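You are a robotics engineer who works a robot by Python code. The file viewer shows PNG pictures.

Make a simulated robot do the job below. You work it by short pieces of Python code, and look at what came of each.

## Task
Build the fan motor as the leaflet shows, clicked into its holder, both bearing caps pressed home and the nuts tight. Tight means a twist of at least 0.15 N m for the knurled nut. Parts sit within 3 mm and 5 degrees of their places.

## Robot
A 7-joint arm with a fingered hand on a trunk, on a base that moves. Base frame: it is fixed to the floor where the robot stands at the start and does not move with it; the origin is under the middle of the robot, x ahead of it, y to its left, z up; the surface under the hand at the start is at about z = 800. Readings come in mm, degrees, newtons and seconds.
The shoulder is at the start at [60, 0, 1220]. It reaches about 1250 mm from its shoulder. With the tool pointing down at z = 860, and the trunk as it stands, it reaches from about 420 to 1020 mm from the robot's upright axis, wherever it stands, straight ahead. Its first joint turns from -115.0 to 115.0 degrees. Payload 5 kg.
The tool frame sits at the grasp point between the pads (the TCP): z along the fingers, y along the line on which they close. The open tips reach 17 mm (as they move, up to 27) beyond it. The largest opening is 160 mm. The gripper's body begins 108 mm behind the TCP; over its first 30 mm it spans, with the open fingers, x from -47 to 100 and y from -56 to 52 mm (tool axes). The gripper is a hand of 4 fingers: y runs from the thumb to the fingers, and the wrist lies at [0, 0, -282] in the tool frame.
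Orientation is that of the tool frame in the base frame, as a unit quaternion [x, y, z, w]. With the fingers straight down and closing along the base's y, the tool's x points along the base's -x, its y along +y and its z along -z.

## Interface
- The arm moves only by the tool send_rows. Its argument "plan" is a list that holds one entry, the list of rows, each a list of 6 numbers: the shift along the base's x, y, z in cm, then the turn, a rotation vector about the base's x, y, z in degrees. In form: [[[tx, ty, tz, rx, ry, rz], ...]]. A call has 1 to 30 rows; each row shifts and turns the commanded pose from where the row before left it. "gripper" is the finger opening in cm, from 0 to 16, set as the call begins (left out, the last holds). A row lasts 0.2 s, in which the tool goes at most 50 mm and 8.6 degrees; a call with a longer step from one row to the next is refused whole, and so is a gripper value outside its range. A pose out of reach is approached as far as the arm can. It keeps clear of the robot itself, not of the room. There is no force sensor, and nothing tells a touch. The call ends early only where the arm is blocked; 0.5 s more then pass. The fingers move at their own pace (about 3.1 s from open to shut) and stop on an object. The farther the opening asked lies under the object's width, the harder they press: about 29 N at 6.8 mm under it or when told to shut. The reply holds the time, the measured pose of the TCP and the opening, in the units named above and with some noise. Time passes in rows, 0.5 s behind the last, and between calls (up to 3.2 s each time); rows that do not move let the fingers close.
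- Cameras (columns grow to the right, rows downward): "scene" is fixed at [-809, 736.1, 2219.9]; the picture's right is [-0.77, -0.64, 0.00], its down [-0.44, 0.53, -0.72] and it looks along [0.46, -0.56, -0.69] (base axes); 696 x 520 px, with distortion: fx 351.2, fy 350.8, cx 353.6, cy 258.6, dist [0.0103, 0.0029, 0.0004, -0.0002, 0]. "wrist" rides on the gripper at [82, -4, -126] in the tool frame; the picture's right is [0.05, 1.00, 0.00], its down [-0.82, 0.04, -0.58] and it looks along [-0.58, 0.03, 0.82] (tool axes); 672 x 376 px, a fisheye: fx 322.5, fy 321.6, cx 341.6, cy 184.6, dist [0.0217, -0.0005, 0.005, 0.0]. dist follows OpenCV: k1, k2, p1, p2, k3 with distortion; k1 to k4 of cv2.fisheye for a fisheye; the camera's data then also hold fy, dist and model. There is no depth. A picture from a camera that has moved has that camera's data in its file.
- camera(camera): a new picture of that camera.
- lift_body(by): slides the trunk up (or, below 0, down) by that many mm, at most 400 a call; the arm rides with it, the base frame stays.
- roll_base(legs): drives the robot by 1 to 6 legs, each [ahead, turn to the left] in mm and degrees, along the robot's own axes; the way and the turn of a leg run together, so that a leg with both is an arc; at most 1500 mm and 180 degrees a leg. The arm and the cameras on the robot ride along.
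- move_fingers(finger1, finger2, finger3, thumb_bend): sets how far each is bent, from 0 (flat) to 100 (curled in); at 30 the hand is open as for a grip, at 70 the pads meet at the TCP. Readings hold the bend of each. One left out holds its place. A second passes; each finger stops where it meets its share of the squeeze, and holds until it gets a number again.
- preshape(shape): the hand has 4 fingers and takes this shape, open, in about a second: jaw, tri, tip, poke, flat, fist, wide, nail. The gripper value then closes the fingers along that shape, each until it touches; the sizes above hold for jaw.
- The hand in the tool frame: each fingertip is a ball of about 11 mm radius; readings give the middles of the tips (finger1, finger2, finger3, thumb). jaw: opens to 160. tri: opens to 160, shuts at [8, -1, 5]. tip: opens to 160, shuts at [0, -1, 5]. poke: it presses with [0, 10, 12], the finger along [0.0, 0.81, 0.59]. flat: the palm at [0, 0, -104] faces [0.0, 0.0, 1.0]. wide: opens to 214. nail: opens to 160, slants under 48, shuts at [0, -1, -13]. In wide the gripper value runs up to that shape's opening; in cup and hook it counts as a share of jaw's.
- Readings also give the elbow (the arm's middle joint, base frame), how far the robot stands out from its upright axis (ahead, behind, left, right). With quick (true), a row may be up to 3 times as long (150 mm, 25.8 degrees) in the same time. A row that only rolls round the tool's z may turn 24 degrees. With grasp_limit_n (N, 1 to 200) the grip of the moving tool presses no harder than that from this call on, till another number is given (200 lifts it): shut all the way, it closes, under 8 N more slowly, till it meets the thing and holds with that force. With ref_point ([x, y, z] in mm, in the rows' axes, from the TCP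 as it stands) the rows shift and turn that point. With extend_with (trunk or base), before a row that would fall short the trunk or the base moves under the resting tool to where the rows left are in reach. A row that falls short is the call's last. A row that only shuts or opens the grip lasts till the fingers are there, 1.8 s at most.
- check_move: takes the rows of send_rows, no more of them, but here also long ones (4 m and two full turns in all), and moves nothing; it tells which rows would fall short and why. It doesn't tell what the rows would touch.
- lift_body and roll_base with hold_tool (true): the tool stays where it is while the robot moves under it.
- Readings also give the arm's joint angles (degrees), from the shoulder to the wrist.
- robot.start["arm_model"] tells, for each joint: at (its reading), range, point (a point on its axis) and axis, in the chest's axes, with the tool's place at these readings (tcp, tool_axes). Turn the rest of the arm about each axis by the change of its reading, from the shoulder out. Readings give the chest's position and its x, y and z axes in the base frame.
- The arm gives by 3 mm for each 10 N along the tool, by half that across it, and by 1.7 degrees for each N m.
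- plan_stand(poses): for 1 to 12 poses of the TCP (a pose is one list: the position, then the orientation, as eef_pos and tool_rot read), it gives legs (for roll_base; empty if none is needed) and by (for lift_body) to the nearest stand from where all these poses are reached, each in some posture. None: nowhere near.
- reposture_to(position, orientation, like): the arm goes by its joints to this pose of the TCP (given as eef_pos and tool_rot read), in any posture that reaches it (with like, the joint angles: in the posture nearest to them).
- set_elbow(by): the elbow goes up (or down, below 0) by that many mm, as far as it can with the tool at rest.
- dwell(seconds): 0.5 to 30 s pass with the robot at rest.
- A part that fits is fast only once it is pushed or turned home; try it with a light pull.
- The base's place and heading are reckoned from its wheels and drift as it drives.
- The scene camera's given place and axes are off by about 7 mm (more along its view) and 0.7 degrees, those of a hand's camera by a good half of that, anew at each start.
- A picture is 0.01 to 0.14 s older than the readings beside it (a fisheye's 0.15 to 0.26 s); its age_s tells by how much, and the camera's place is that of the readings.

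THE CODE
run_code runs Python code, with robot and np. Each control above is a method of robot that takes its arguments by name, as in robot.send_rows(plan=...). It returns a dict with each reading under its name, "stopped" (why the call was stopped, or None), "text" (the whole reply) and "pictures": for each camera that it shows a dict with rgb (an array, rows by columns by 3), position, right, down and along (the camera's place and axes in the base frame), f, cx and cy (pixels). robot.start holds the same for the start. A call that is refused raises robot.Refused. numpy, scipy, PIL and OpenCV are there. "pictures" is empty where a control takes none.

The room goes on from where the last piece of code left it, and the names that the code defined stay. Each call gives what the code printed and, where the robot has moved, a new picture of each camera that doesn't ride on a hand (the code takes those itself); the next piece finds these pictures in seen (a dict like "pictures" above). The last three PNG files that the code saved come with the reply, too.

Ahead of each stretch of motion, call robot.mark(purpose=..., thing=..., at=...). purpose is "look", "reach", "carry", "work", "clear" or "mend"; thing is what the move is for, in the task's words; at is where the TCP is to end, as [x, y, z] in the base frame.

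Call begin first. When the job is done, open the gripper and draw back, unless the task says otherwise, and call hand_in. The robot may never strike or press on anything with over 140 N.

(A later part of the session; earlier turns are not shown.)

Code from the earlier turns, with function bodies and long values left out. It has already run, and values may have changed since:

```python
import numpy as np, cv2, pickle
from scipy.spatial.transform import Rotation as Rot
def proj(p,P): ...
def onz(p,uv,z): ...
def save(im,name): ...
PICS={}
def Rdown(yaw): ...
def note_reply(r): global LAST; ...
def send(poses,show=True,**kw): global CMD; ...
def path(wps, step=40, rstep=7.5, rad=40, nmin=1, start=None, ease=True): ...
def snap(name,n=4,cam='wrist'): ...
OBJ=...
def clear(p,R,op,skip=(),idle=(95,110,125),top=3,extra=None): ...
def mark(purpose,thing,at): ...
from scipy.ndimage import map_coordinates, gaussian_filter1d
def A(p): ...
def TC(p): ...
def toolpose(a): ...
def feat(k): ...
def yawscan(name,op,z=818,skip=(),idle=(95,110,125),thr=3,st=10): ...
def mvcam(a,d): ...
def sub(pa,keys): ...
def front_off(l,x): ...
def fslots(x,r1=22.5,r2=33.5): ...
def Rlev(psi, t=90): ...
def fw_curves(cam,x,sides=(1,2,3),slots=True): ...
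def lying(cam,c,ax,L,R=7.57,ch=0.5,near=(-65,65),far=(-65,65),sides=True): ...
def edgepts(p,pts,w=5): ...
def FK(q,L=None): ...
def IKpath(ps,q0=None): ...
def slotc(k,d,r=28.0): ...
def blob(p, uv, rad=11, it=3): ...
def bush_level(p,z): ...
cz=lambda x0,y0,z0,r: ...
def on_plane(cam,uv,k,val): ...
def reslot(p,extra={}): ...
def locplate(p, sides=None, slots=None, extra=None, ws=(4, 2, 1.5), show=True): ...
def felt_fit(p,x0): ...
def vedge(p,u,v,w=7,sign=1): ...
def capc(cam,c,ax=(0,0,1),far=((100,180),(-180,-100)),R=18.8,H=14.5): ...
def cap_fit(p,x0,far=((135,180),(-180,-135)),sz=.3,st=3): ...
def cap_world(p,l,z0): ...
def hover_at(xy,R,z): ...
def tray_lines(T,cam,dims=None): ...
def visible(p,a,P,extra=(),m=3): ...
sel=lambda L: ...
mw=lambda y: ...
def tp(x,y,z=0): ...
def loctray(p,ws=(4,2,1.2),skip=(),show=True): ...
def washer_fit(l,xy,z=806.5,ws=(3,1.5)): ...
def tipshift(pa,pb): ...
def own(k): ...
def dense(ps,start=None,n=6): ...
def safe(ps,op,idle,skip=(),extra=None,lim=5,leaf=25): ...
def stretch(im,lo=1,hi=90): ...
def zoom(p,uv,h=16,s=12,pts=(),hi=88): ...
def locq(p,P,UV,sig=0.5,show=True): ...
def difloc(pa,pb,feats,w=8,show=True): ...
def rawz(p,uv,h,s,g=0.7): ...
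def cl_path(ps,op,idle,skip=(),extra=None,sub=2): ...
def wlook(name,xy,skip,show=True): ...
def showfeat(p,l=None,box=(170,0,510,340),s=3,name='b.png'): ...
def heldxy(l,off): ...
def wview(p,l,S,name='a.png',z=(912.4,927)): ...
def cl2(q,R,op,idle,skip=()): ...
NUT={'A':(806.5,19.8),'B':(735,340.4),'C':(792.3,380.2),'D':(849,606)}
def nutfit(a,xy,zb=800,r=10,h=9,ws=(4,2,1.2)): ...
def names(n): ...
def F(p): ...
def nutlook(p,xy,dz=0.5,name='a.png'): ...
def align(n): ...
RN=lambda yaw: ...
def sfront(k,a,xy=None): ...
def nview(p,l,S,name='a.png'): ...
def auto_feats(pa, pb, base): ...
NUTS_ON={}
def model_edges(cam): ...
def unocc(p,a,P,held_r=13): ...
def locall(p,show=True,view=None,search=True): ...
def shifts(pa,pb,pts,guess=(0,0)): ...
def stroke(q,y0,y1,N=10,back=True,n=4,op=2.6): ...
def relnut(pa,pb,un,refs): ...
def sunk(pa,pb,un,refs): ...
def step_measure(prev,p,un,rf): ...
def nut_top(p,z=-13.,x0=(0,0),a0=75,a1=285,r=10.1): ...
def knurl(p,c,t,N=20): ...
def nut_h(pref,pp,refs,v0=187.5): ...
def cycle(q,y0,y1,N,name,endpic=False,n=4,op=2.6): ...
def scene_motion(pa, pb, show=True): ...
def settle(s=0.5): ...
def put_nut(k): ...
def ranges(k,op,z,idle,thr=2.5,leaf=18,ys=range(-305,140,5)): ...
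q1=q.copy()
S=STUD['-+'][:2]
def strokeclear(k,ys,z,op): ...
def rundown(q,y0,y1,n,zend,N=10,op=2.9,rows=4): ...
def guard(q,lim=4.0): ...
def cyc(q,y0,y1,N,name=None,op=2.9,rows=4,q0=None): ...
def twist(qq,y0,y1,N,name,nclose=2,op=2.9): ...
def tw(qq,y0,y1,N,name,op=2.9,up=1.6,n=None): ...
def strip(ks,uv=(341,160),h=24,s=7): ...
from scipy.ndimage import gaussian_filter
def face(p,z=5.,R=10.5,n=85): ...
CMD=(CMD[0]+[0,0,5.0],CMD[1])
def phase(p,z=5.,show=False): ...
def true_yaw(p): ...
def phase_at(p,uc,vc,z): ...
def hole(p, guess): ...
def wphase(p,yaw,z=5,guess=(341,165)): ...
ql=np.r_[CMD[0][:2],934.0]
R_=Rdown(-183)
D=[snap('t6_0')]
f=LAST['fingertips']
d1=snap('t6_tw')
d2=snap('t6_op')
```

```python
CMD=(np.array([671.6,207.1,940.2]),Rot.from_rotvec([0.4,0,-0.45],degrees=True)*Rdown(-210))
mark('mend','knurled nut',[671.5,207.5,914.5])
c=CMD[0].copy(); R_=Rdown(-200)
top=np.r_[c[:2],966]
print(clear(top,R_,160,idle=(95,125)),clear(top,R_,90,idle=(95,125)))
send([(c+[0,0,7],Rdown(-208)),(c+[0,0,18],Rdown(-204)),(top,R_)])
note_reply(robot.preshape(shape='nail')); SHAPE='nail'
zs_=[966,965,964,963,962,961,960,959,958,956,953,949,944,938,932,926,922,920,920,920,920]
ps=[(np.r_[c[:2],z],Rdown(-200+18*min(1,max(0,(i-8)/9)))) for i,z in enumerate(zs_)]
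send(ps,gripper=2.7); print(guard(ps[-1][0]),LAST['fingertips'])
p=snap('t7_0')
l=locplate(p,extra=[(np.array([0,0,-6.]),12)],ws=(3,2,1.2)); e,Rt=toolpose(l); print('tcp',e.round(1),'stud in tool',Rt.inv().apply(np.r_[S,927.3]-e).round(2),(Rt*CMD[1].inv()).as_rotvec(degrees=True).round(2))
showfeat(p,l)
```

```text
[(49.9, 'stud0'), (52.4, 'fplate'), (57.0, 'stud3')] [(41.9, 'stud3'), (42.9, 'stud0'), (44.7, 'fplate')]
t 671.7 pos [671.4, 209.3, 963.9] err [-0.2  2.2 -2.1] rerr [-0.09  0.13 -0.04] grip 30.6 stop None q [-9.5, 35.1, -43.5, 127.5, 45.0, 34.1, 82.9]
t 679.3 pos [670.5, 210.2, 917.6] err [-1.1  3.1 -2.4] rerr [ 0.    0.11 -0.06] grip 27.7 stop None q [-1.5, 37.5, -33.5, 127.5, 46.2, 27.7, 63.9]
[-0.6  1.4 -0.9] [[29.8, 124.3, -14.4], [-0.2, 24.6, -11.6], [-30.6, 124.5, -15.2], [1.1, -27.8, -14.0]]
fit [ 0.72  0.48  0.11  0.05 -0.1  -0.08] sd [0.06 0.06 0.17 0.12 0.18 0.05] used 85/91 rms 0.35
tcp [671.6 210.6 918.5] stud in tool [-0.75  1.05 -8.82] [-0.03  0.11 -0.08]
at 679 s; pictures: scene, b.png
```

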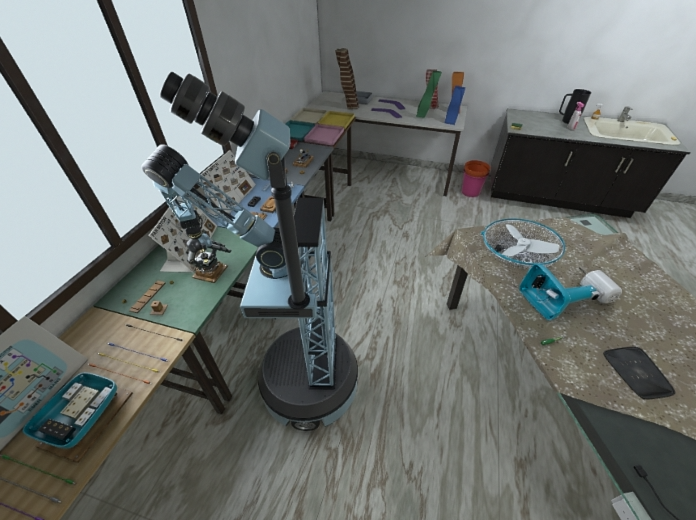

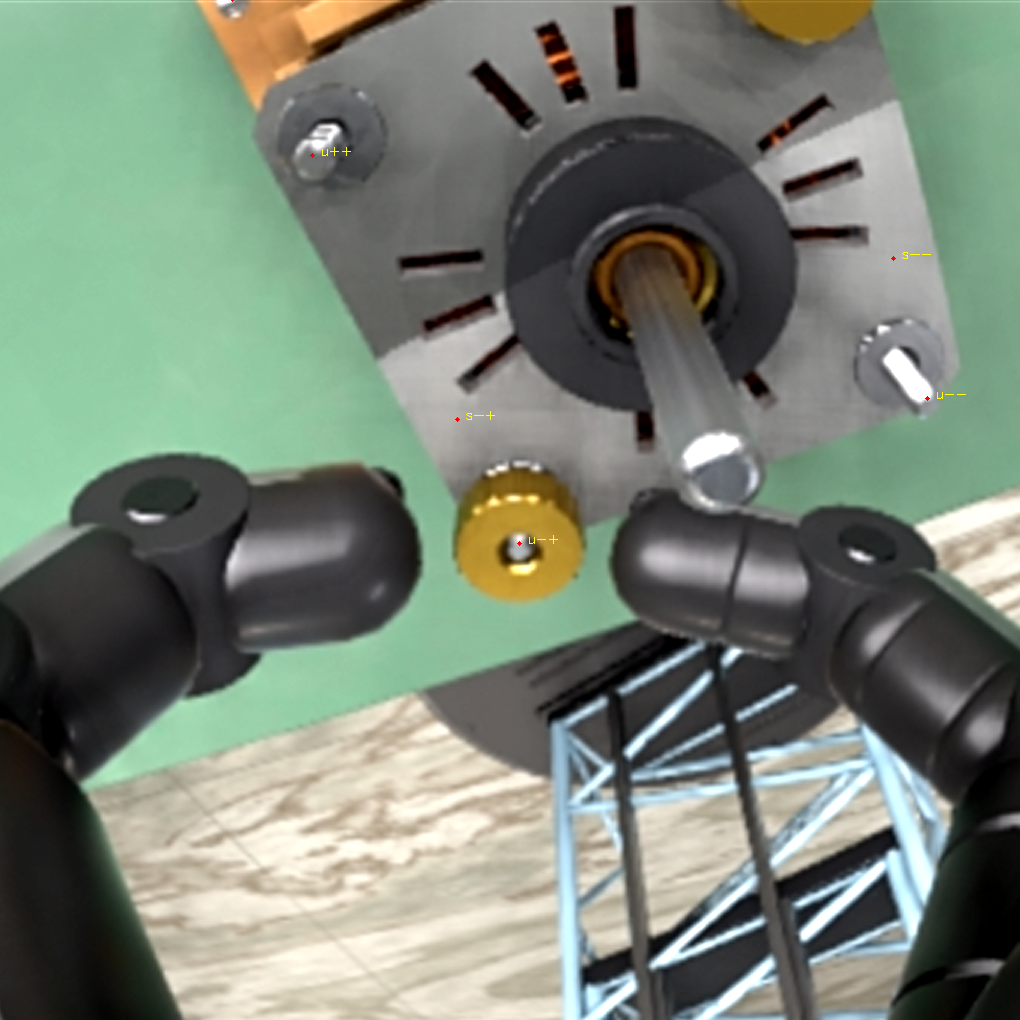

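```python
qn=CMD[0]+CMD[1].apply([-0.65,1.15,0]); qn[2]=914.4
R_=Rdown(-182)
send([(qn+[0,0,3.5],R_),(qn+[0,0,1.5],R_)]+[(qn,R_)]*4); print(guard(qn))
N0=snap('t7_1'); print(phase(N0,-14))
def tn(qq,y0,y1,N,name,pre=1.3,up=0.9,op=2.6):
    n=int(np.ceil(abs(y1-y0)/22)); ys=np.linspace(y0,y1,n+1); lo=qq-[0,0,pre]; hi=qq+[0,0,up]
    rows=[(qq,Rdown(y0))]*(1 if abs(CMD[0][2]-qq[2])<.2 else 2)+[(qq,Rdown(y0)),(lo,Rdown(y0))]+[(lo,Rdown(y)) for y in ys[1:]]
    send(rows,gripper=0,grasp_limit_n=N,show=False)
    er=(np.array(LAST['eef_pos'])-qq-[-0.5,1.7,-1.5]).round(1); f=LAST['fingertips']
    print('t',LAST['t'],'twist: apart %.1f'%(f[1][1]-f[3][1]),'z',f[1][2],f[3][2],'err',er,end=' ')
    assert not LAST['stopped'],LAST['stopped']
    e=snap(name+'e',n=2)
    send([(qq,Rdown(y1)),(hi,Rdown(y1)),(hi,Rdown(y1))]+[(hi,Rdown(y)) for y in list(ys[::-1][1:])+[y0]*3],gripper=op,show=False); print(guard(hi),end=' ')
    k=snap(name); print('phase',phase(k,-13.5))
    assert np.hypot(*er[:2])<6,'slid off'
    return e,k
e1,N1=tn(qn,-182,-216,200,'t7_2')
strip([N0,e1,N1],(341,183),26,7)
```

```text
t 680.6 pos [670.7, 208.6, 913.7] err [-0.2  2.6 -0.7] rerr [ 0.    0.11 -0.06] grip 27.7 stop None q [-0.8, 37.9, -32.8, 127.6, 46.9, 27.1, 63.2]
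[0.3 0.9 0.8]
(11.1, array([-0.4, -0.3]))
t 682.6 twist: apart 30.1 z -14.4 -15.9 err [-0.3  0.3  5.7] [-0.3  0.2 -2. ] phase (11.0, array([-0.7,  0. ]))
at 685 s; pictures: scene, a.png
```

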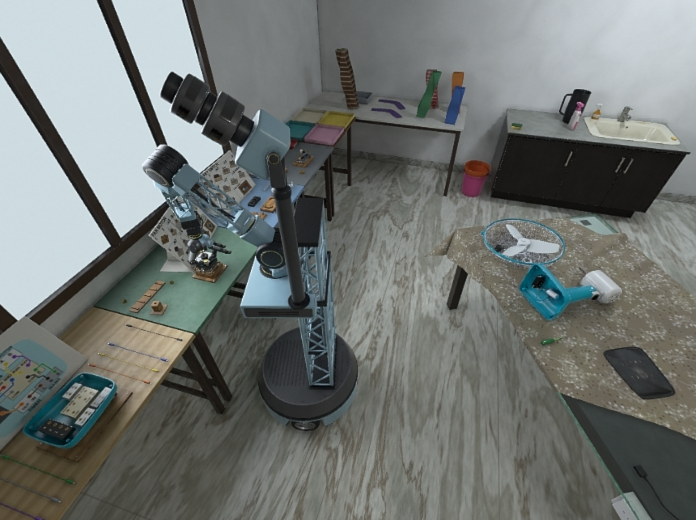

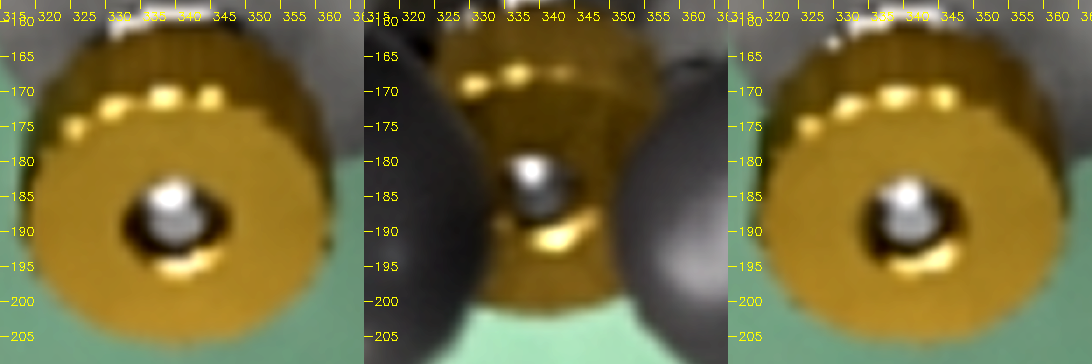

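```python
e2,N2=tn(qn,-182,-222,200,'t7_3',pre=4.0)
strip([N1,e2,N2],(341,183),26,7)
```

```text
t 687.1 twist: apart 28.1 z -13.0 -18.5 err [-0.4  0.3 -1.4] [-0.6  0.8  0.3] phase (13.5, array([ 0.6, -0.7]))
at 690 s; pictures: scene, a.png
```

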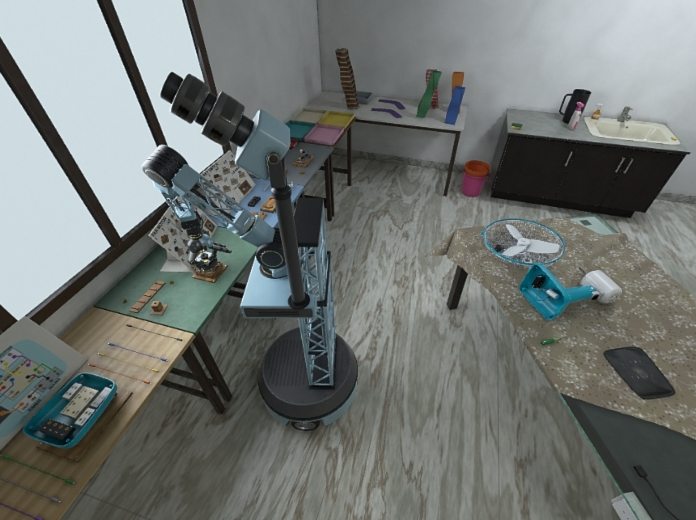

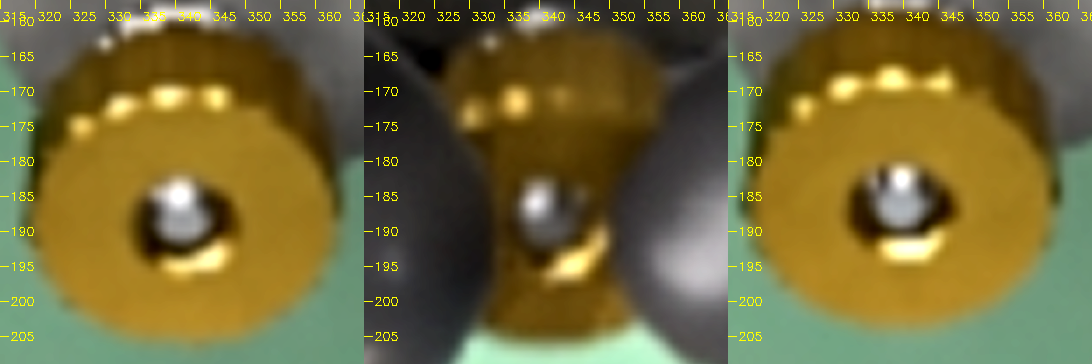

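```python
put_nut('-+'); NUTS_ON.update({'+-':927.5,'-+':927.5})
c=CMD[0].copy(); R_=Rdown(-182)
goal=np.r_[q1[:2],920.]
ps=path([(c+[0,0,30],R_),(np.r_[c[:2]+[6,-2],1000],R_),(np.r_[goal[:2]+[-6,2],1000],R_),(goal+[0,0,30],R_),(goal,R_)],step=32,rad=30)
safe(ps,27,(125,),skip=('nut-+','nut+-','stud%d'%own('-+'),'stud%d'%own('+-'),'fplate','coil'),lim=6)
print(min(clear(q_,R,27,skip=tuple(k for k in OBJ if not k.startswith('nut')),idle=(125,),top=1)[0] for q_,R in dense(ps)))
mark('reach','knurled nut',np.r_[q1[:2],914.4])
send(ps+[ps[-1]]*2); print(guard(goal))
p=snap('t8_0'); print(phase(p,-8.8)); strip([p],(341,175),40,8)
```

```text
8 rows [(11.9, 'fcap'), (15.1, 'stud3'), (16.1, 'stud0'), (17.9, 'fseat'), (21.3, 'shaft')]
(-0.2, 'nut-+')
t 691.6 pos [754.6, 179.2, 918.0] err [ 0.3  2.1 -2. ] rerr [0.   0.11 0.05] grip 26.4 stop None q [4.0, 42.7, -34.9, 116.7, 43.6, 34.3, 63.5]
[ 0.8  0.4 -0.5]
(9.3, array([1.3, 0.2]))
at 692 s; pictures: scene, a.png
```

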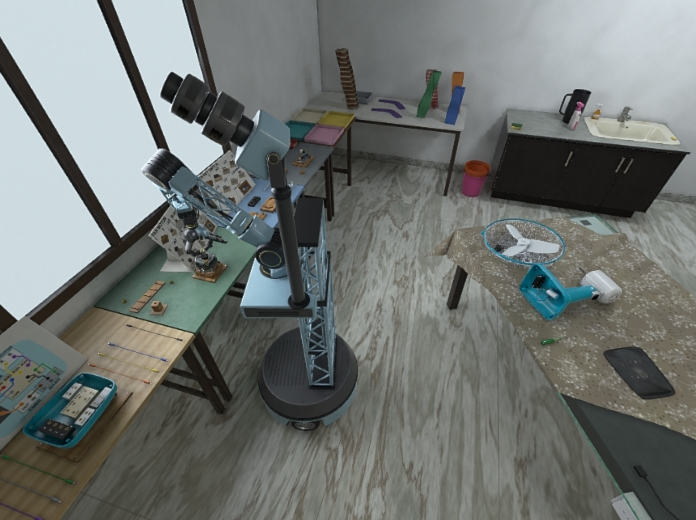

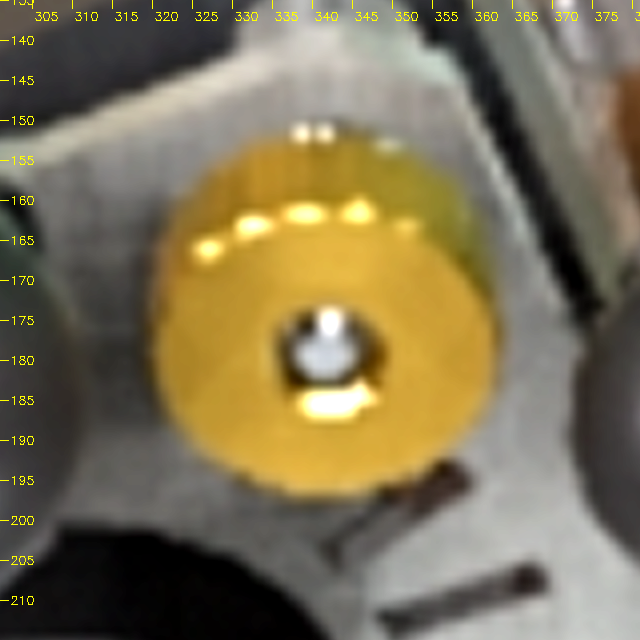

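```python
qn=CMD[0]+CMD[1].apply([1.25,0.45,0]); qn[2]=914.5
send([(qn+[0,0,3.5],R_),(qn+[0,0,1.5],R_)]+[(qn,R_)]*4); print(guard(qn))
N0=snap('t8_1'); print(phase(N0,-14))
mark('work','knurled nut',qn)
e1,N1=tn(qn,-182,-222,200,'t8_2',pre=4.0)
strip([N0,e1,N1],(341,183),26,7)
```

```text
t 692.9 pos [754.9, 177.7, 913.1] err [-0.6  1.1 -1.4] rerr [0.   0.11 0.05] grip 26.4 stop None q [4.4, 43.1, -34.5, 116.5, 44.0, 34.0, 63.2]
[-0.1 -0.6  0.1]
(10.5, array([-0.1,  0.7]))
t 694.8 twist: apart 26.8 z -14.4 -16.1 err [ 4.3 -4.5 -1.3] [-0.1 -0.4 -0.7] phase (10.9, array([-0.1,  0.2]))
Traceback (most recent call last):
  File "code353", line 6, in <module>
    e1,N1=tn(qn,-182,-222,200,'t8_2',pre=4.0)
          ~~^^^^^^^^^^^^^^^^^^^^^^^^^^^^^^^^^
  File "code350", line 16, in tn
    assert np.hypot(*er[:2])<6,'slid off'
           ^^^^^^^^^^^^^^^^^^^
AssertionError: slid off
at 697 s; pictures: scene
```

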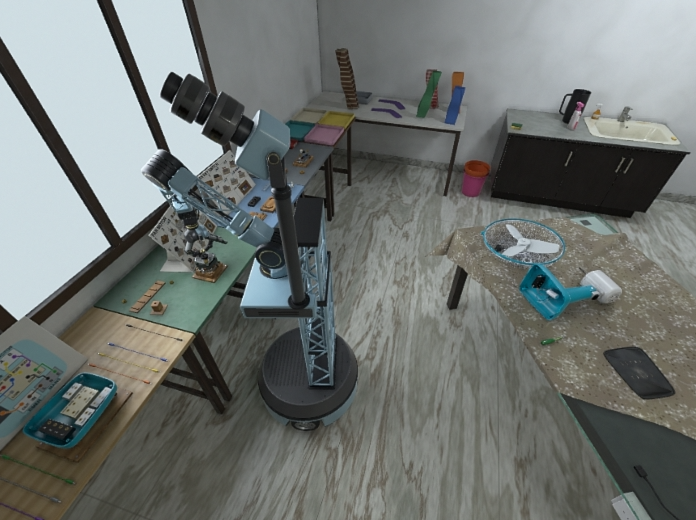

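```python
N1=PICS['t8_2']
qn=qn+Rdown(-200).apply([-0.7,0,0])
e2,N2=tn(qn,-182,-212,200,'t8_3',pre=3.5)
strip([N0,PICS['t8_2e'],N1,e2,N2],(341,183),26,5)
```

```text
t 699.1 twist: apart 27.8 z -14.5 -17.3 err [-5.2  2.6 -1. ] [-0.1  0.3  0.7] phase (7.4, array([1.4, 0.7]))
at 702 s; pictures: scene, a.png
```

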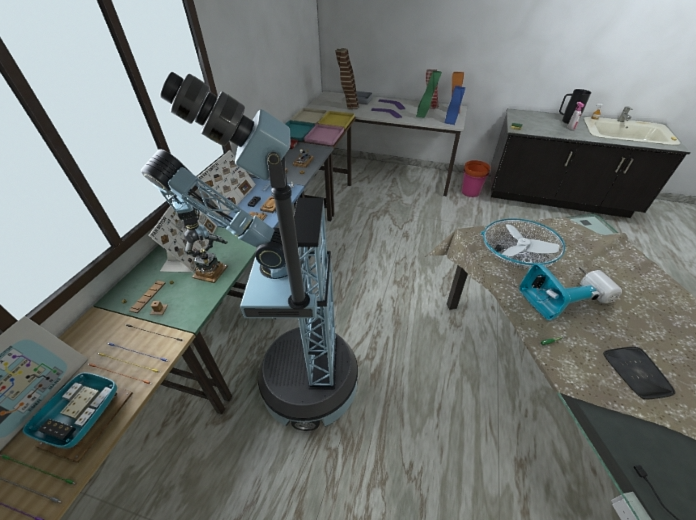

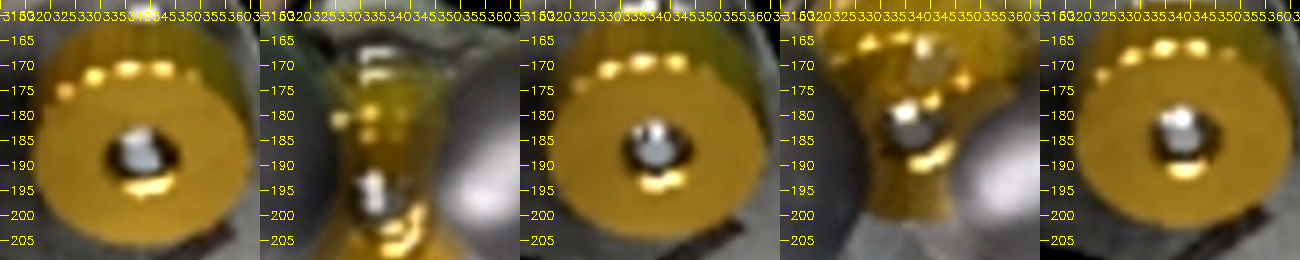

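```python
def unwrap(p,z,rows=((0,9.7),),span=70):
    t=TC(p); ph,c=phase(p,z); h=hole(p,proj(t,np.r_[c,z])[0]); ch=np.ravel(onz(t,h,z))[:2]
    an=np.radians(np.linspace(-span,span,span*2*7+1)); out=[]
    lines=[(0,r) for r in np.arange(7.5,9.7,.08)]+[(dz,9.7) for dz in np.arange(0,8,.16)]
    for dz,rr in lines[::-1]:
        uv=proj(t,np.stack([c[0]+rr*np.cos(an),c[1]+rr*np.sin(an),0*an+z+dz],1))-.5
        out.append(np.stack([map_coordinates(p['rgb'][...,k],uv.T[::-1],order=3) for k in range(3)],1))
    im=np.clip(np.array(out)*1.25,0,255).astype(np.uint8).copy()
    for a_ in range(-63,64,9): cv2.line(im,((a_+span)*7,0),((a_+span)*7,6 if a_%18 else 14),(0,255,255),1)
    print(p['name'],ph,c,ch.round(1)); return im
save(np.vstack([unwrap(PICS[k],z) for k,z in (('t8_0',-9),('t8_1',-14),('t8_2',-13.5),('t8_3',-13.0),('t7_1',-14),('t7_2',-14),('t7_3',-13))]),'a.png')
```

```text
t8_0 9.3 [1.5 0.2] [1.4 0.5]
t8_1 10.5 [-0.1  0.7] [-0.1  1.1]
t8_2 10.9 [-0.1  0.2] [0.3 0.7]
t8_3 7.4 [1.  0.8] [1.6 1.3]
t7_1 11.1 [-0.4 -0.3] [-0.3 -0.2]
t7_2 10.9 [-0.3  0. ] [-0.2  0.1]
t7_3 13.5 [ 0.2 -0.7] [ 0.2 -0.5]
at 702 s; pictures: a.png
```

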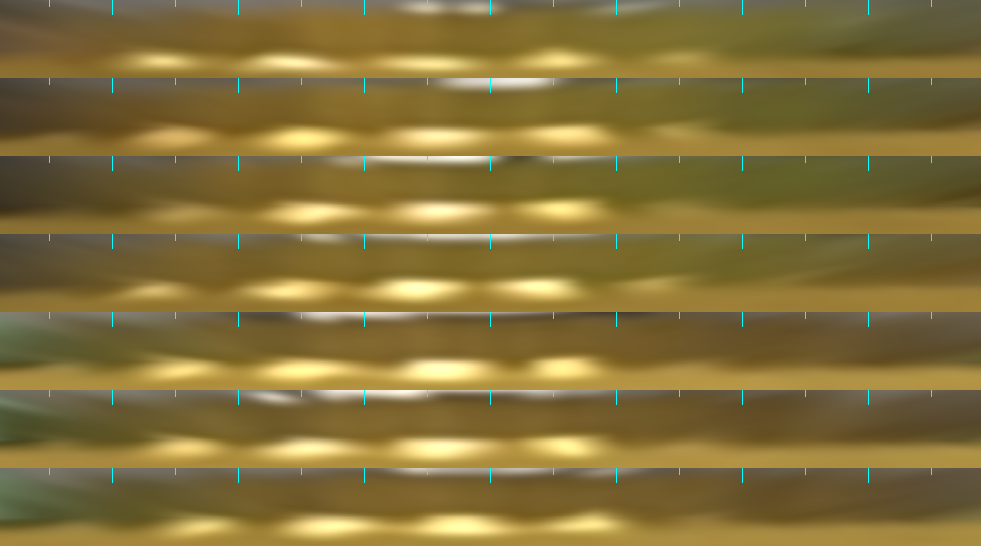

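```python
def tn(qq,y0,y1,N,name,pre=3.5,up=0.9,op=2.6,yb=None,rate=22):
    n=int(np.ceil(abs(y1-y0)/rate)); ys=np.linspace(y0,y1,n+1); lo=qq-[0,0,pre]; hi=qq+[0,0,up]; yb=y0 if yb is None else yb
    rows=[(qq,Rdown(y0))]*(1 if np.abs(CMD[0]-qq).max()<.2 else 2)+[(qq,Rdown(y0)),(lo,Rdown(y0))]+[(lo,Rdown(y)) for y in ys[1:]]
    send(rows,gripper=0,grasp_limit_n=N,show=False)
    er=(np.array(LAST['eef_pos'])-qq-[-0.5,1.7,-1.5]).round(1); f=LAST['fingertips']
    print('t',LAST['t'],'twist: apart %.1f'%(f[1][1]-f[3][1]),'z',f[1][2],f[3][2],'err',er,end=' ')
    assert not LAST['stopped'],LAST['stopped']
    back=np.linspace(y1,yb,int(np.ceil(abs(y1-yb)/22))+1)[1:]
    send([(qq,Rdown(y1)),(hi,Rdown(y1)),(hi,Rdown(y1))]+[(hi,Rdown(y)) for y in list(back)+[yb]*3],gripper=op,show=False); print(guard(hi),end=' ')
    k=snap(name); ph,c=phase(k,-13.5); print('phase',ph,'world',round((ph-yb)%18,1),c)
    return k
qn=qn+Rdown(-200).apply([0.4,0.3,0])
send([(qn+[0,0,.9],Rdown(-174))],show=False)
N3=tn(qn,-174,-228,200,'t8_4',rate=19)
print('before: world',round((7.4+182)%18,1),round((10.9+182)%18,1))
strip([N2,N3],(341,183),26,8)
```

```text
t 704.5 twist: apart 14.8 z -17.9 -19.5 err [-4.  16.2  1.3] t 705.1 pos [756.7, 186.9, 919.5] err [ 1.5 10.5  4.1] rerr [ -0.32  -0.61 -53.39] grip 5.7 stop stopped in row 1: the arm was blocked; the commanded pose is now the measured one q [-4.8, 47.1, -45.2, 116.5, 53.4, 39.4, 102.5]
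t: 705.1
eef_pos: [756.7, 186.9, 919.5]
tool_rot: [0.916, -0.402, 0.005, 0.003]
grip_width: 5.7
shape: nail
bend: [2.0, 76.0, 1.0, 86.0]
fingertips: [[29.7, 123.3, -15.1], [0.2, 8.2, -15.7], [-29.3, 125.2, -14.6], [-0.3, -15.0, -14.4]]
joint angles: [-4.8, 47.1, -45.2, 116.5, 53.4, 39.4, 102.5]
elbow: [476.1, 343.4, 1534.1]
joints allow a turn about the tool's z of: [80.0, -360.0]
trunk travel left (down, up): [-575.0, 415.0]
robot x, y, heading: [139.4, 45.1, 40.4]
stands out: [642.0, 310.0, 350.0, 405.0]
chest position: [137.5, 49.7, 1219.3]
chest axes: [[0.7564, 0.6541, 0.0004], [-0.6541, 0.7564, -0.0003], [-0.0005, 0.0, 1.0]]
stopped in row 1: the arm was blocked; the commanded pose is now the measured one
Traceback (most recent call last):
  File "code356", line 15, in <module>
    N3=tn(qn,-174,-228,200,'t8_4',rate=19)
  File "code356", line 10, in tn
    send([(qq,Rdown(y1)),(hi,Rdown(y1)),(hi,Rdown(y1))]+[(hi,Rdown(y)) for y in list(back)+[yb]*3],gripper=op,show=False); print(guard(hi),end=' ')
                                                                                                                                 ~~~~~^^^^
  File "code334", line 4, in guard
    assert not LAST['stopped'] and np.hypot(*er[:2])<lim and er[2]<4,('off',er.round(1),LAST['stopped'])
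           ^^^^^^^^^^^^^^^^^^^^^^^^^^^^^^^^^^^^^^^^^^^^^^^^^^^^^^^^^
AssertionError: ('off', array([2. , 8.8, 5.6]), 'stopped in row 1: the arm was blocked; the commanded pose is now the measured one')
at 705 s; pictures: scene
```

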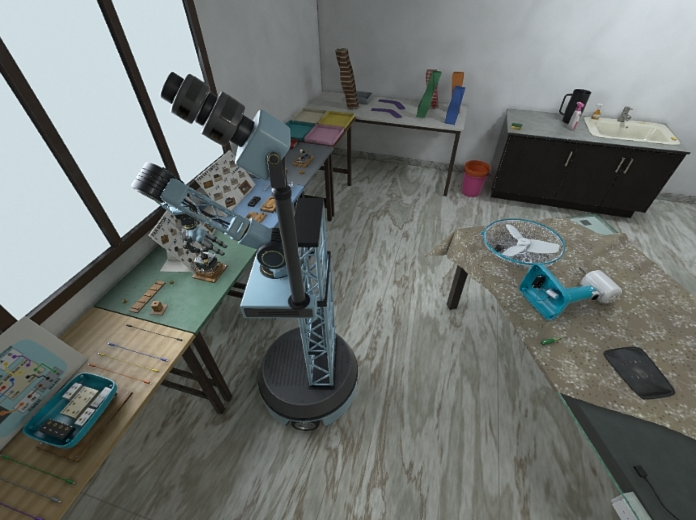

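```python
p=snap('t8_5',n=1); print(LAST['t'],p['age_s']); p=snap('t8_5',n=2)
showfeat(p)
```

```text
705.1 0.248
at 709 s; pictures: b.png
```

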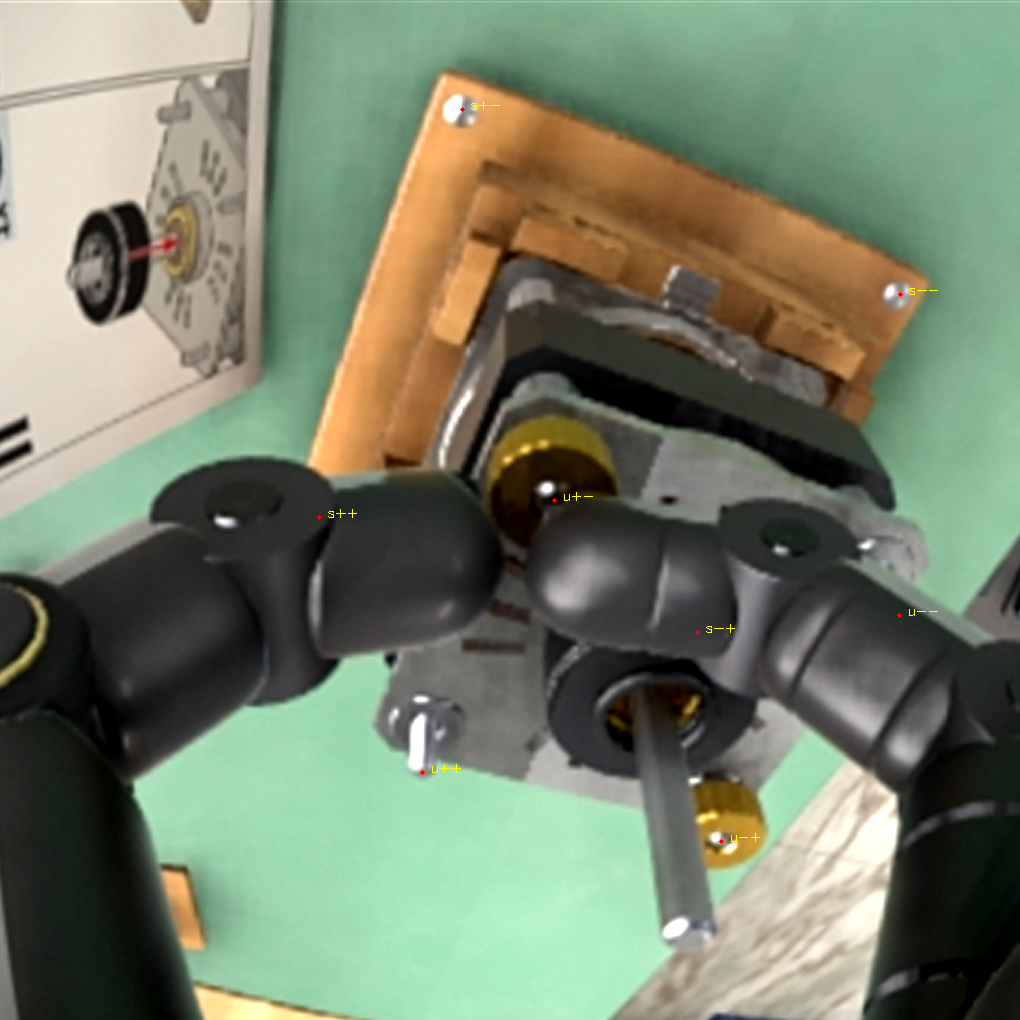

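```python
CMD=(np.array(LAST['eef_pos'],float),Rot.from_quat(LAST['tool_rot']))
c=CMD[0].copy(); mark('mend','knurled nut',qn+[0,0,5])
R_=Rdown(-182); hi=qn+[0,0,6]
ps=[(c+[0,0,5],CMD[1]),(c+[0,-1,11],Rdown(-226)),(c+[0,-3,15],Rdown(-221))]+path([(np.r_[qn[:2],934],Rdown(-197)),(hi,R_)],step=6,rstep=7,rad=4,start=(c+[0,-3,15],Rdown(-221)))
safe(ps,27,(125,),skip=('nut+-','stud%d'%own('+-'),'fplate','coil'),lim=4)
send(ps+[ps[-1]]*2,gripper=2.7); print(np.round(np.array(LAST['eef_pos'])-hi,1))
p=snap('t8_6'); ph,c_=phase(p,-8.5); print(ph,c_,'world',round((ph+182)%18,1)); strip([p],(341,175),40,8)
```

```text
10 rows [(5.5, 'fcap'), (12.7, 'fseat'), (13.4, 'stud0'), (16.3, 'stud3'), (18.4, 'shaft')]
t 712.2 pos [753.7, 179.1, 916.8] err [-1.5  2.7 -3.7] rerr [0.   0.11 0.17] grip 27.6 stop None q [4.4, 42.7, -34.7, 116.7, 43.3, 34.2, 63.6]
[-1.5  2.7 -3.7]
1.2 [-0.3 -0.9] world 3.2
at 712 s; pictures: scene, a.png
```

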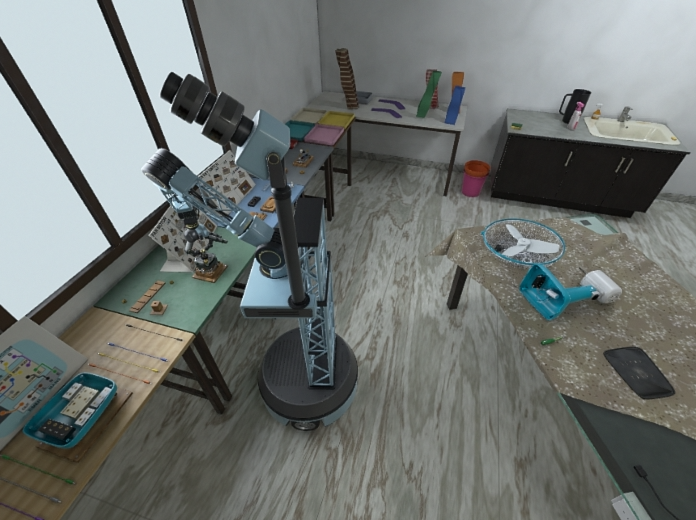

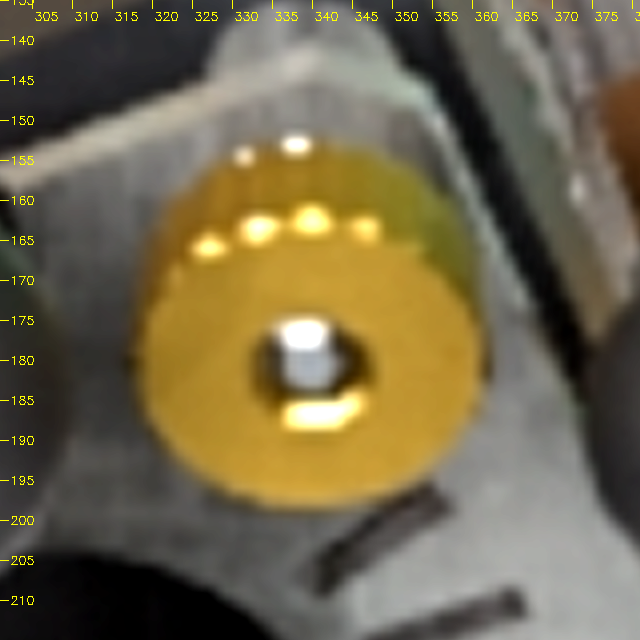

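```python
print(phase(p,-10))
qn=CMD[0]+CMD[1].apply([0.6,-0.7,0]); qn[2]=915.4     # the aim sits about 1.3 mm lower since the reset
R_=Rdown(-190)
send([(qn+[0,0,3],Rdown(-186)),(qn+[0,0,1],R_)]+[(qn,R_)]*4); print(np.round(np.array(LAST['eef_pos'])-qn,1))
N0=snap('t9_0'); ph,c_=phase(N0,-14); print(ph,c_,'world',round((ph+190)%18,1))
l=locq(N0,[feat('s+-')],[proj(A(N0),feat('s+-'))[0]],show=False); print(toolpose(A(N0))[0].round(1))
strip([N0],(341,180),40,8)
```

```text
(0.9, array([ 1. , -0.9]))
t 713.5 pos [755.2, 178.1, 912.6] err [-0.6  1.  -2.8] rerr [0.03 0.34 0.24] grip 27.6 stop None q [3.4, 43.7, -36.0, 116.5, 45.5, 34.8, 69.7]
[-0.6  1.  -2.8]
9.5 [-0.1 -0.2] world 1.5
[755.5 177.5 912.5]
at 714 s; pictures: scene, a.png
```

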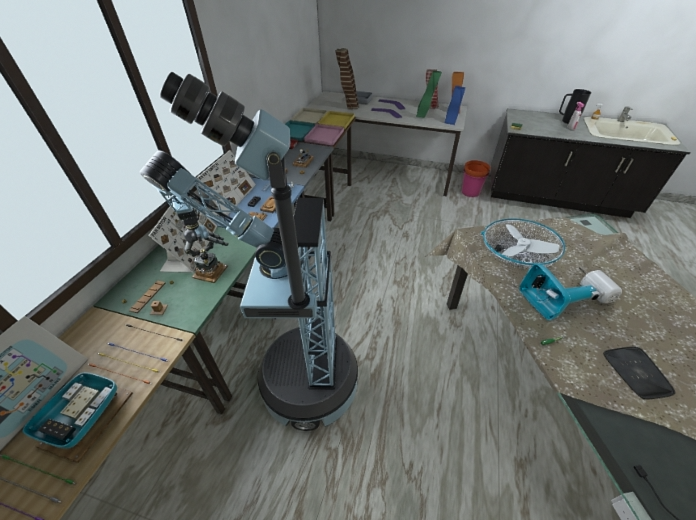

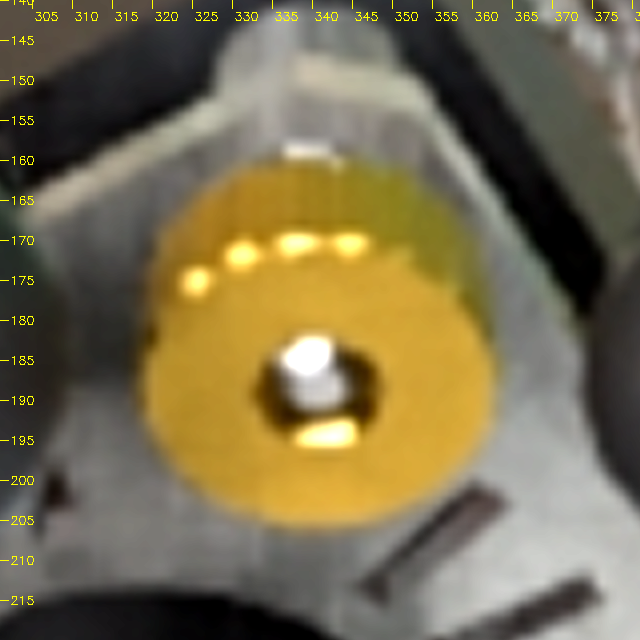

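```python
CMD=(CMD[0]-[0,0,1.3],CMD[1]); qn=CMD[0].copy(); qn[2]=914.3
mark('work','knurled nut',qn)
N1=tn(qn,-190,-210,22,'t9_1',pre=1.5)
N2=tn(qn,-190,-204,22,'t9_2',pre=1.5)
save(np.vstack([unwrap(g,z) for g,z in ((N0,-14.5),(N1,-13.5),(N2,-13.5))]),'a.png')
```

```text
t 715.2 twist: apart 29.1 z -13.4 -16.7 err [ 0.2 -1.2  1.7] [-2.  -0.5 -0.1] phase 9.4 world 1.4 [0.6 0.9]
t 718.8 twist: apart 29.7 z -14.8 -17.0 err [-1.6 -0.4  0.4] [-1.6 -0.9 -0.4] phase 3.8 world 13.8 [ 0.1 -0.5]
t9_0 9.6 [ 0.3 -0.3] [0.5 0.1]
t9_1 9.4 [0.6 0.9] [0.9 1.1]
t9_2 3.8 [ 0.1 -0.5] [ 0.3 -0.2]
at 721 s; pictures: scene, a.png
```

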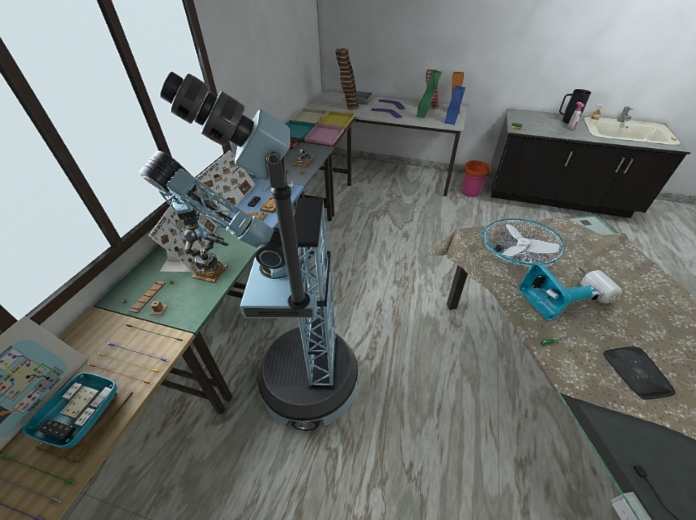

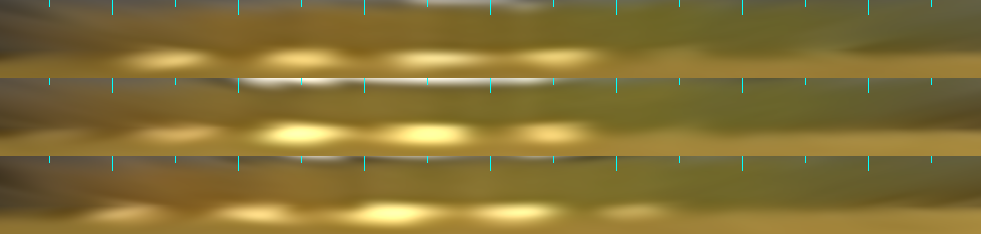

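```python
qn=qn+Rdown(-195).apply([0.3,0,0])
N3=tn(qn,-190,-213.9,22,'t9_3',pre=1.5,rate=24)
N4=tn(qn,-190,-198,22,'t9_4',pre=1.5)
save(np.vstack([unwrap(g,z) for g,z in ((N2,-13.5),(N3,-13.5),(N4,-13.5))]),'a.png')
```

```text
t 722.6 twist: apart 29.3 z -14.8 -16.9 err [ 1.5 -1.2  0.5] [-1.4 -0.2 -1.8] phase 11.5 world 3.5 [-0.1 -0.3]
t 726.7 twist: apart 30.6 z -13.3 -17.0 err [-5.5  1.3  0.4] [-2.6  0.3 -0.3] phase 12.5 world 4.5 [0.4 0.4]
t9_2 3.8 [ 0.1 -0.5] [ 0.3 -0.2]
t9_3 11.5 [-0.1 -0.3] [ 0.2 -0.1]
t9_4 12.5 [0.4 0.4] [0.7 0.6]
at 728 s; pictures: scene, a.png
```

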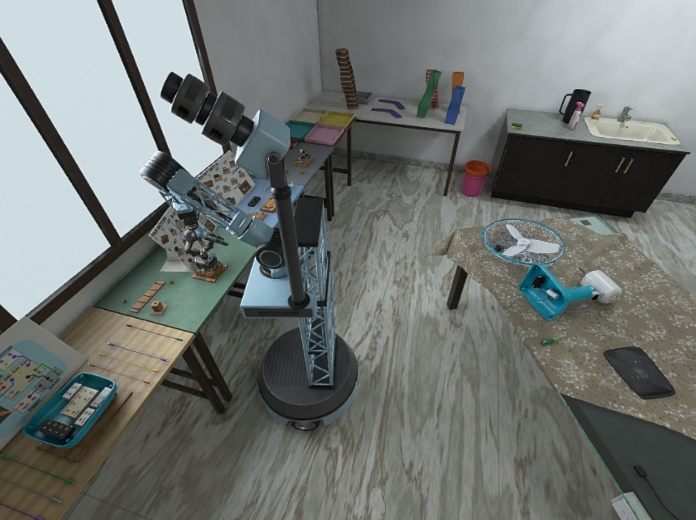

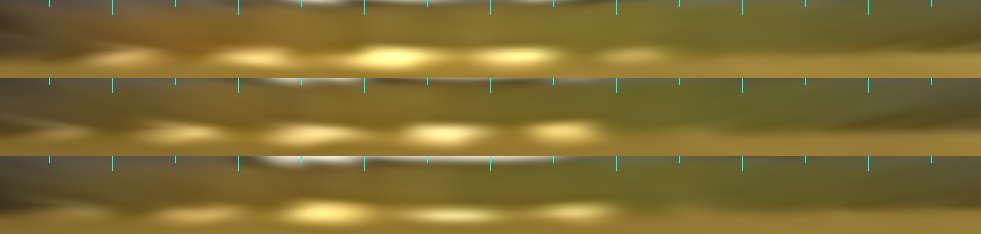

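```python
qn=qn+Rdown(-195).apply([0.2,0,0])
L=[N4]
for i in range(2):
    L.append(tn(qn,-190,-213.9,17,'t9_%d'%(5+i),pre=1.5,rate=24))
save(np.vstack([unwrap(g,-13.5) for g in L]),'a.png')
```

```text
t 730.3 twist: apart 27.9 z -14.3 -15.7 err [ 2.2 -4.2  0.4] [0.2 0.4 0.2] phase 2.2 world 12.2 [-0.7  0.2]
t 734.4 twist: apart 28.0 z -14.0 -15.5 err [ 2.1 -4.9 -0.7] [-0.6 -0.7 -1.4] phase 2.0 world 12.0 [-0.8  0. ]
t9_4 12.5 [0.4 0.4] [0.7 0.6]
t9_5 2.2 [-0.7  0.2] [-0.4  0.4]
t9_6 2.0 [-0.8  0. ] [-0.8 -0.1]
at 737 s; pictures: scene, a.png
```

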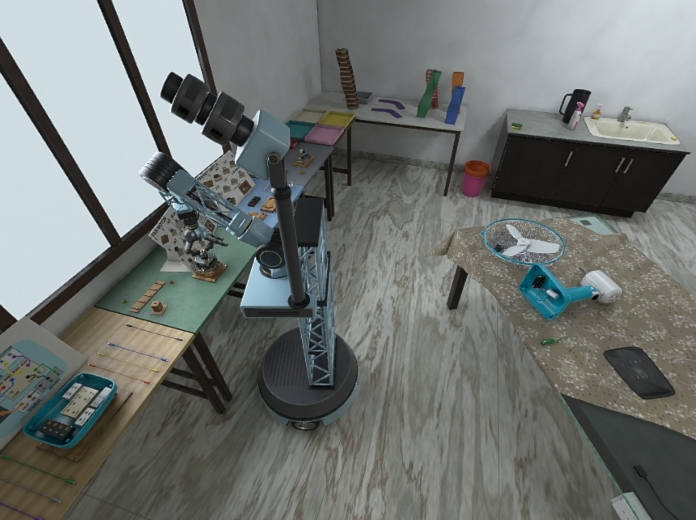

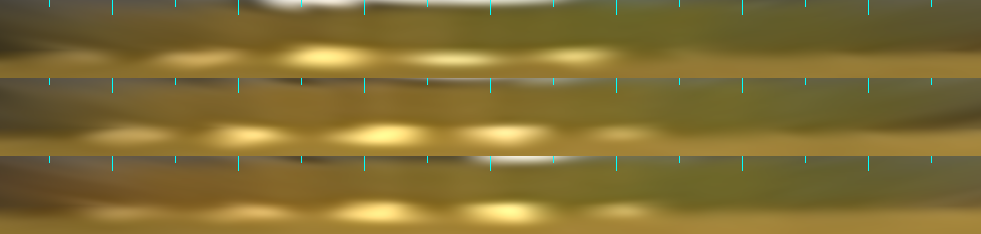

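```python
for k,yw in (('t1_open2',-210),('t2_open',-219),('t8_0',-182),('t8_1',-182),('t8_2',-182),('t9_5',-190),('t9_6',-190)):
    ph,c_=phase(PICS[k],-14 if k!='t8_0' else -9); print(k,ph,c_,round((ph-yw)%18,1))
ref=PICS['t1_0']
for i in range(12,24):
    pp=PICS['n1_%d'%i]; yw=-165+scene_motion(ref,pp,show=False)[5]; ph,c_=phase(pp,-14); print(i,round(yw,1),ph,c_,round((ph-yw)%18,1))
```

```text
t1_open2 12.2 [ 0.5 -0.2] 6.2
t2_open 3.1 [ 0.9 -0.5] 6.1
t8_0 9.3 [1.5 0.2] 11.3
t8_1 10.5 [-0.1  0.7] 12.5
t8_2 10.9 [0.4 0.2] 12.9
t9_5 2.3 [-0.2  0.2] 12.3
t9_6 1.9 [-0.4 -0. ] 11.9
12 -166.2 16.4 [1.3 1.1] 2.6
13 -166.1 13.0 [1.2 0. ] 17.1
14 -164.7 16.2 [0.4 0.8] 0.9
15 -164.9 16.4 [1.4 1.4] 1.3
16 -164.9 14.5 [0.8 0.8] 17.4
17 -165.0 14.9 [0.4 1.5] 17.9
18 -166.5 15.3 [0.  0.8] 1.8
19 -164.6 7.6 [1.3 1.2] 10.2
20 -166.9 14.8 [0.4 0.8] 1.7
21 -164.9 17.3 [0.5 0.6] 2.2
22 -164.6 3.5 [0.8 1.2] 6.1
23 -165.1 3.9 [-0.5 -0.2] 7.0
at 737 s; pictures: none, as the robot has not moved
```

```python
for k in ('--','++'):
    print(k,'seated',ranges(k,26,913,(95,125),thr=2.0,ys=range(-180,-50,2)),'closed',ranges(k,14,913,(95,110),thr=2.0,ys=range(-180,-50,2)),'high',ranges(k,26,916,(95,125),thr=2.0,ys=range(-180,-50,2)))
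    print(k,'other side',ranges(k,26,913,(95,125),thr=2.0,ys=range(10,130,2)))
for k in 'CD': yawscan('nut'+k,27,801,idle=(95,125),thr=6,st=10)
```

```text
-- seated [(-134, -84)] closed [(-142, -70)] high [(-136, -80)]
-- other side [(42, 94)]
++ seated [(-138, -102)] closed [(-150, -100)] high [(-142, -100)]
++ other side [(46, 96)]
nutC [(-300, 12.4, 'standbase'), (-290, 14.4, 'tray'), (-280, 10.2, 'tray'), (-130, 6.1, 'leaflet'), (-120, 13.4, 'leaflet'), (-110, 16.3, 'tray'), (-100, 12.3, 'tray'), (-90, 7.7, 'tray'), (40, 14.9, 'standbase'), (50, 11.9, 'standbase'), (60, 12.4, 'standbase'), (70, 14.4, 'tray'), (80, 10.2, 'tray')]
nutD [(-160, 14.2, 'tray'), (-150, 17.6, 'frame'), (-140, 20.9, 'frame'), (-130, 26.7, 'frame'), (-120, 25.0, 'tray'), (-110, 19.2, 'tray'), (-100, 14.6, 'tray'), (-90, 10.0, 'wall'), (-80, 7.7, 'wall'), (-70, 8.0, 'tray'), (-60, 8.0, 'tray'), (-50, 7.7, 'wall'), (-40, 10.4, 'wall'), (-30, 14.7, 'tray'), (-20, 19.3, 'tray'), (-10, 25.0, 'tray'), (0, 31.7, 'tray'), (10, 39.0, 'tray'), (20, 46.9, 'tray'), (30, 41.3, 'tray'), (40, 28.6, 'tray'), (50, 16.6, 'tray')]
at 737 s; pictures: none, as the robot has not moved
```

```python
put_nut('--')
for k in ('--','++'):
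    for z,op in ((913,24),(916,24),(918,24),(920,24),(922,23)):
        print(k,z,op,ranges(k,op,z,(100,125),thr=2.0,leaf=15,ys=range(-170,-56,2)),ranges(k,op,z,(100,125),thr=2.0,ys=range(16,126,2)))
del OBJ['nut--']
```

```text
-- 913 24 [(-134, -82)] [(42, 94)]
-- 916 24 [(-138, -78)] [(38, 96)]
-- 918 24 [(-140, -72)] [(30, 100)]
-- 920 24 [(-146, -64)] [(24, 104)]
-- 922 23 [(-154, -62)] [(20, 114)]
++ 913 24 [(-138, -100)] [(46, 98)]
++ 916 24 [(-142, -98)] [(42, 102)]
++ 918 24 [(-150, -96)] [(40, 108)]
++ 920 24 [(-158, -96)] [(34, 116)]
++ 922 23 [(-160, -94)] [(24, 120)]
at 737 s; pictures: none, as the robot has not moved
```

```python
c=CMD[0].copy(); Rc=Rdown(-98)
for y in (-92,-98,-104): print(y,cl2(np.r_[NUT['C'],800.5],Rdown(y),27,(95,125),('nutC',)),cl2(np.r_[NUT['C'],830],Rdown(y),27,(95,125),('nutC',)),cl2(np.r_[NUT['C'],870],Rdown(y),27,(95,125),('nutC',)))
goal=hover_at(NUT['C'],Rc,830)
for vx,vy in ((690,370),(700,390),(680,350),(715,400)):
    ps=path([(c+[0,0,35],Rdown(-190)),(np.r_[c[0]-8,c[1]+15,1003],Rdown(-186)),(np.array([vx,vy-60,1000.]),Rdown(-150)),(np.array([vx+25,vy+15,915.]),Rdown(-104)),(goal+[-8,3,22],Rc),(goal,Rc)],step=42,rstep=8.2,rad=40)
    print(vx,vy,len(ps),cl_path(ps,27,(125,),skip=('nut+-','stud%d'%own('+-'),'fplate','coil','fcap')))
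```

```text
-92 ((8.5, 'tray'), 24.5) ((19.2, 'tray'), 23.5) ((13.3, 'leaflet'), 13.3)
-98 ((11.2, 'tray'), 23.5) ((19.5, 'leaflet'), 19.5) ((8.8, 'leaflet'), 8.8)
-104 ((13.6, 'tray'), 23.4) ((15.1, 'leaflet'), 15.1) ((2.0, 'leaflet'), 2.0)
690 370 16 (6.6, 6.6)
700 390 16 (11.2, 11.2)
680 350 17 (-1.1, -1.1)
715 400 16 (7.1, 7.1)
at 737 s; pictures: none, as the robot has not moved
```

```python
import inspect
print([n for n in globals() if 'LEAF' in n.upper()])
import dis
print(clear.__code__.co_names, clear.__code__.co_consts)
for y in range(30,85,10):
    print(y,[clear(np.r_[792.3,380.2,z],Rdown(y),27,skip=('nutC',),idle=(95,125),top=2) for z in (802,)], [clear(np.r_[792.3,380.2,z],Rdown(y),27,skip=('nutC',),idle=(95,125),top=1) for z in (832,870,920)])
p=robot.camera(camera='scene')['pictures']['scene']; save(p['rgb'],'a.png')
```

```text
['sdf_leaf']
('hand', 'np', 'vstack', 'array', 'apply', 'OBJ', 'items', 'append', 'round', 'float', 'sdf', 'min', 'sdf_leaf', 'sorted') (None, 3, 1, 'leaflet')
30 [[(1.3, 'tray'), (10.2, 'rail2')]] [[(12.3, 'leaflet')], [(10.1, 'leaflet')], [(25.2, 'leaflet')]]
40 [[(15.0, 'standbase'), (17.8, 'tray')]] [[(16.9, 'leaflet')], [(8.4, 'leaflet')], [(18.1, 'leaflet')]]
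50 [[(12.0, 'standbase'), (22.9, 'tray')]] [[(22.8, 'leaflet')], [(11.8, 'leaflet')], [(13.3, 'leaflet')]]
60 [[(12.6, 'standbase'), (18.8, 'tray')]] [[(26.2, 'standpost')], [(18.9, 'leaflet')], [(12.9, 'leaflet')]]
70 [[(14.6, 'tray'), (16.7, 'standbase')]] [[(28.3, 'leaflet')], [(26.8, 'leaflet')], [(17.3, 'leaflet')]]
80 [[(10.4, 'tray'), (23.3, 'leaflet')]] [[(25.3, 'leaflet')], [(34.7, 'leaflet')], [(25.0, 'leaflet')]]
at 737 s; pictures: a.png
```

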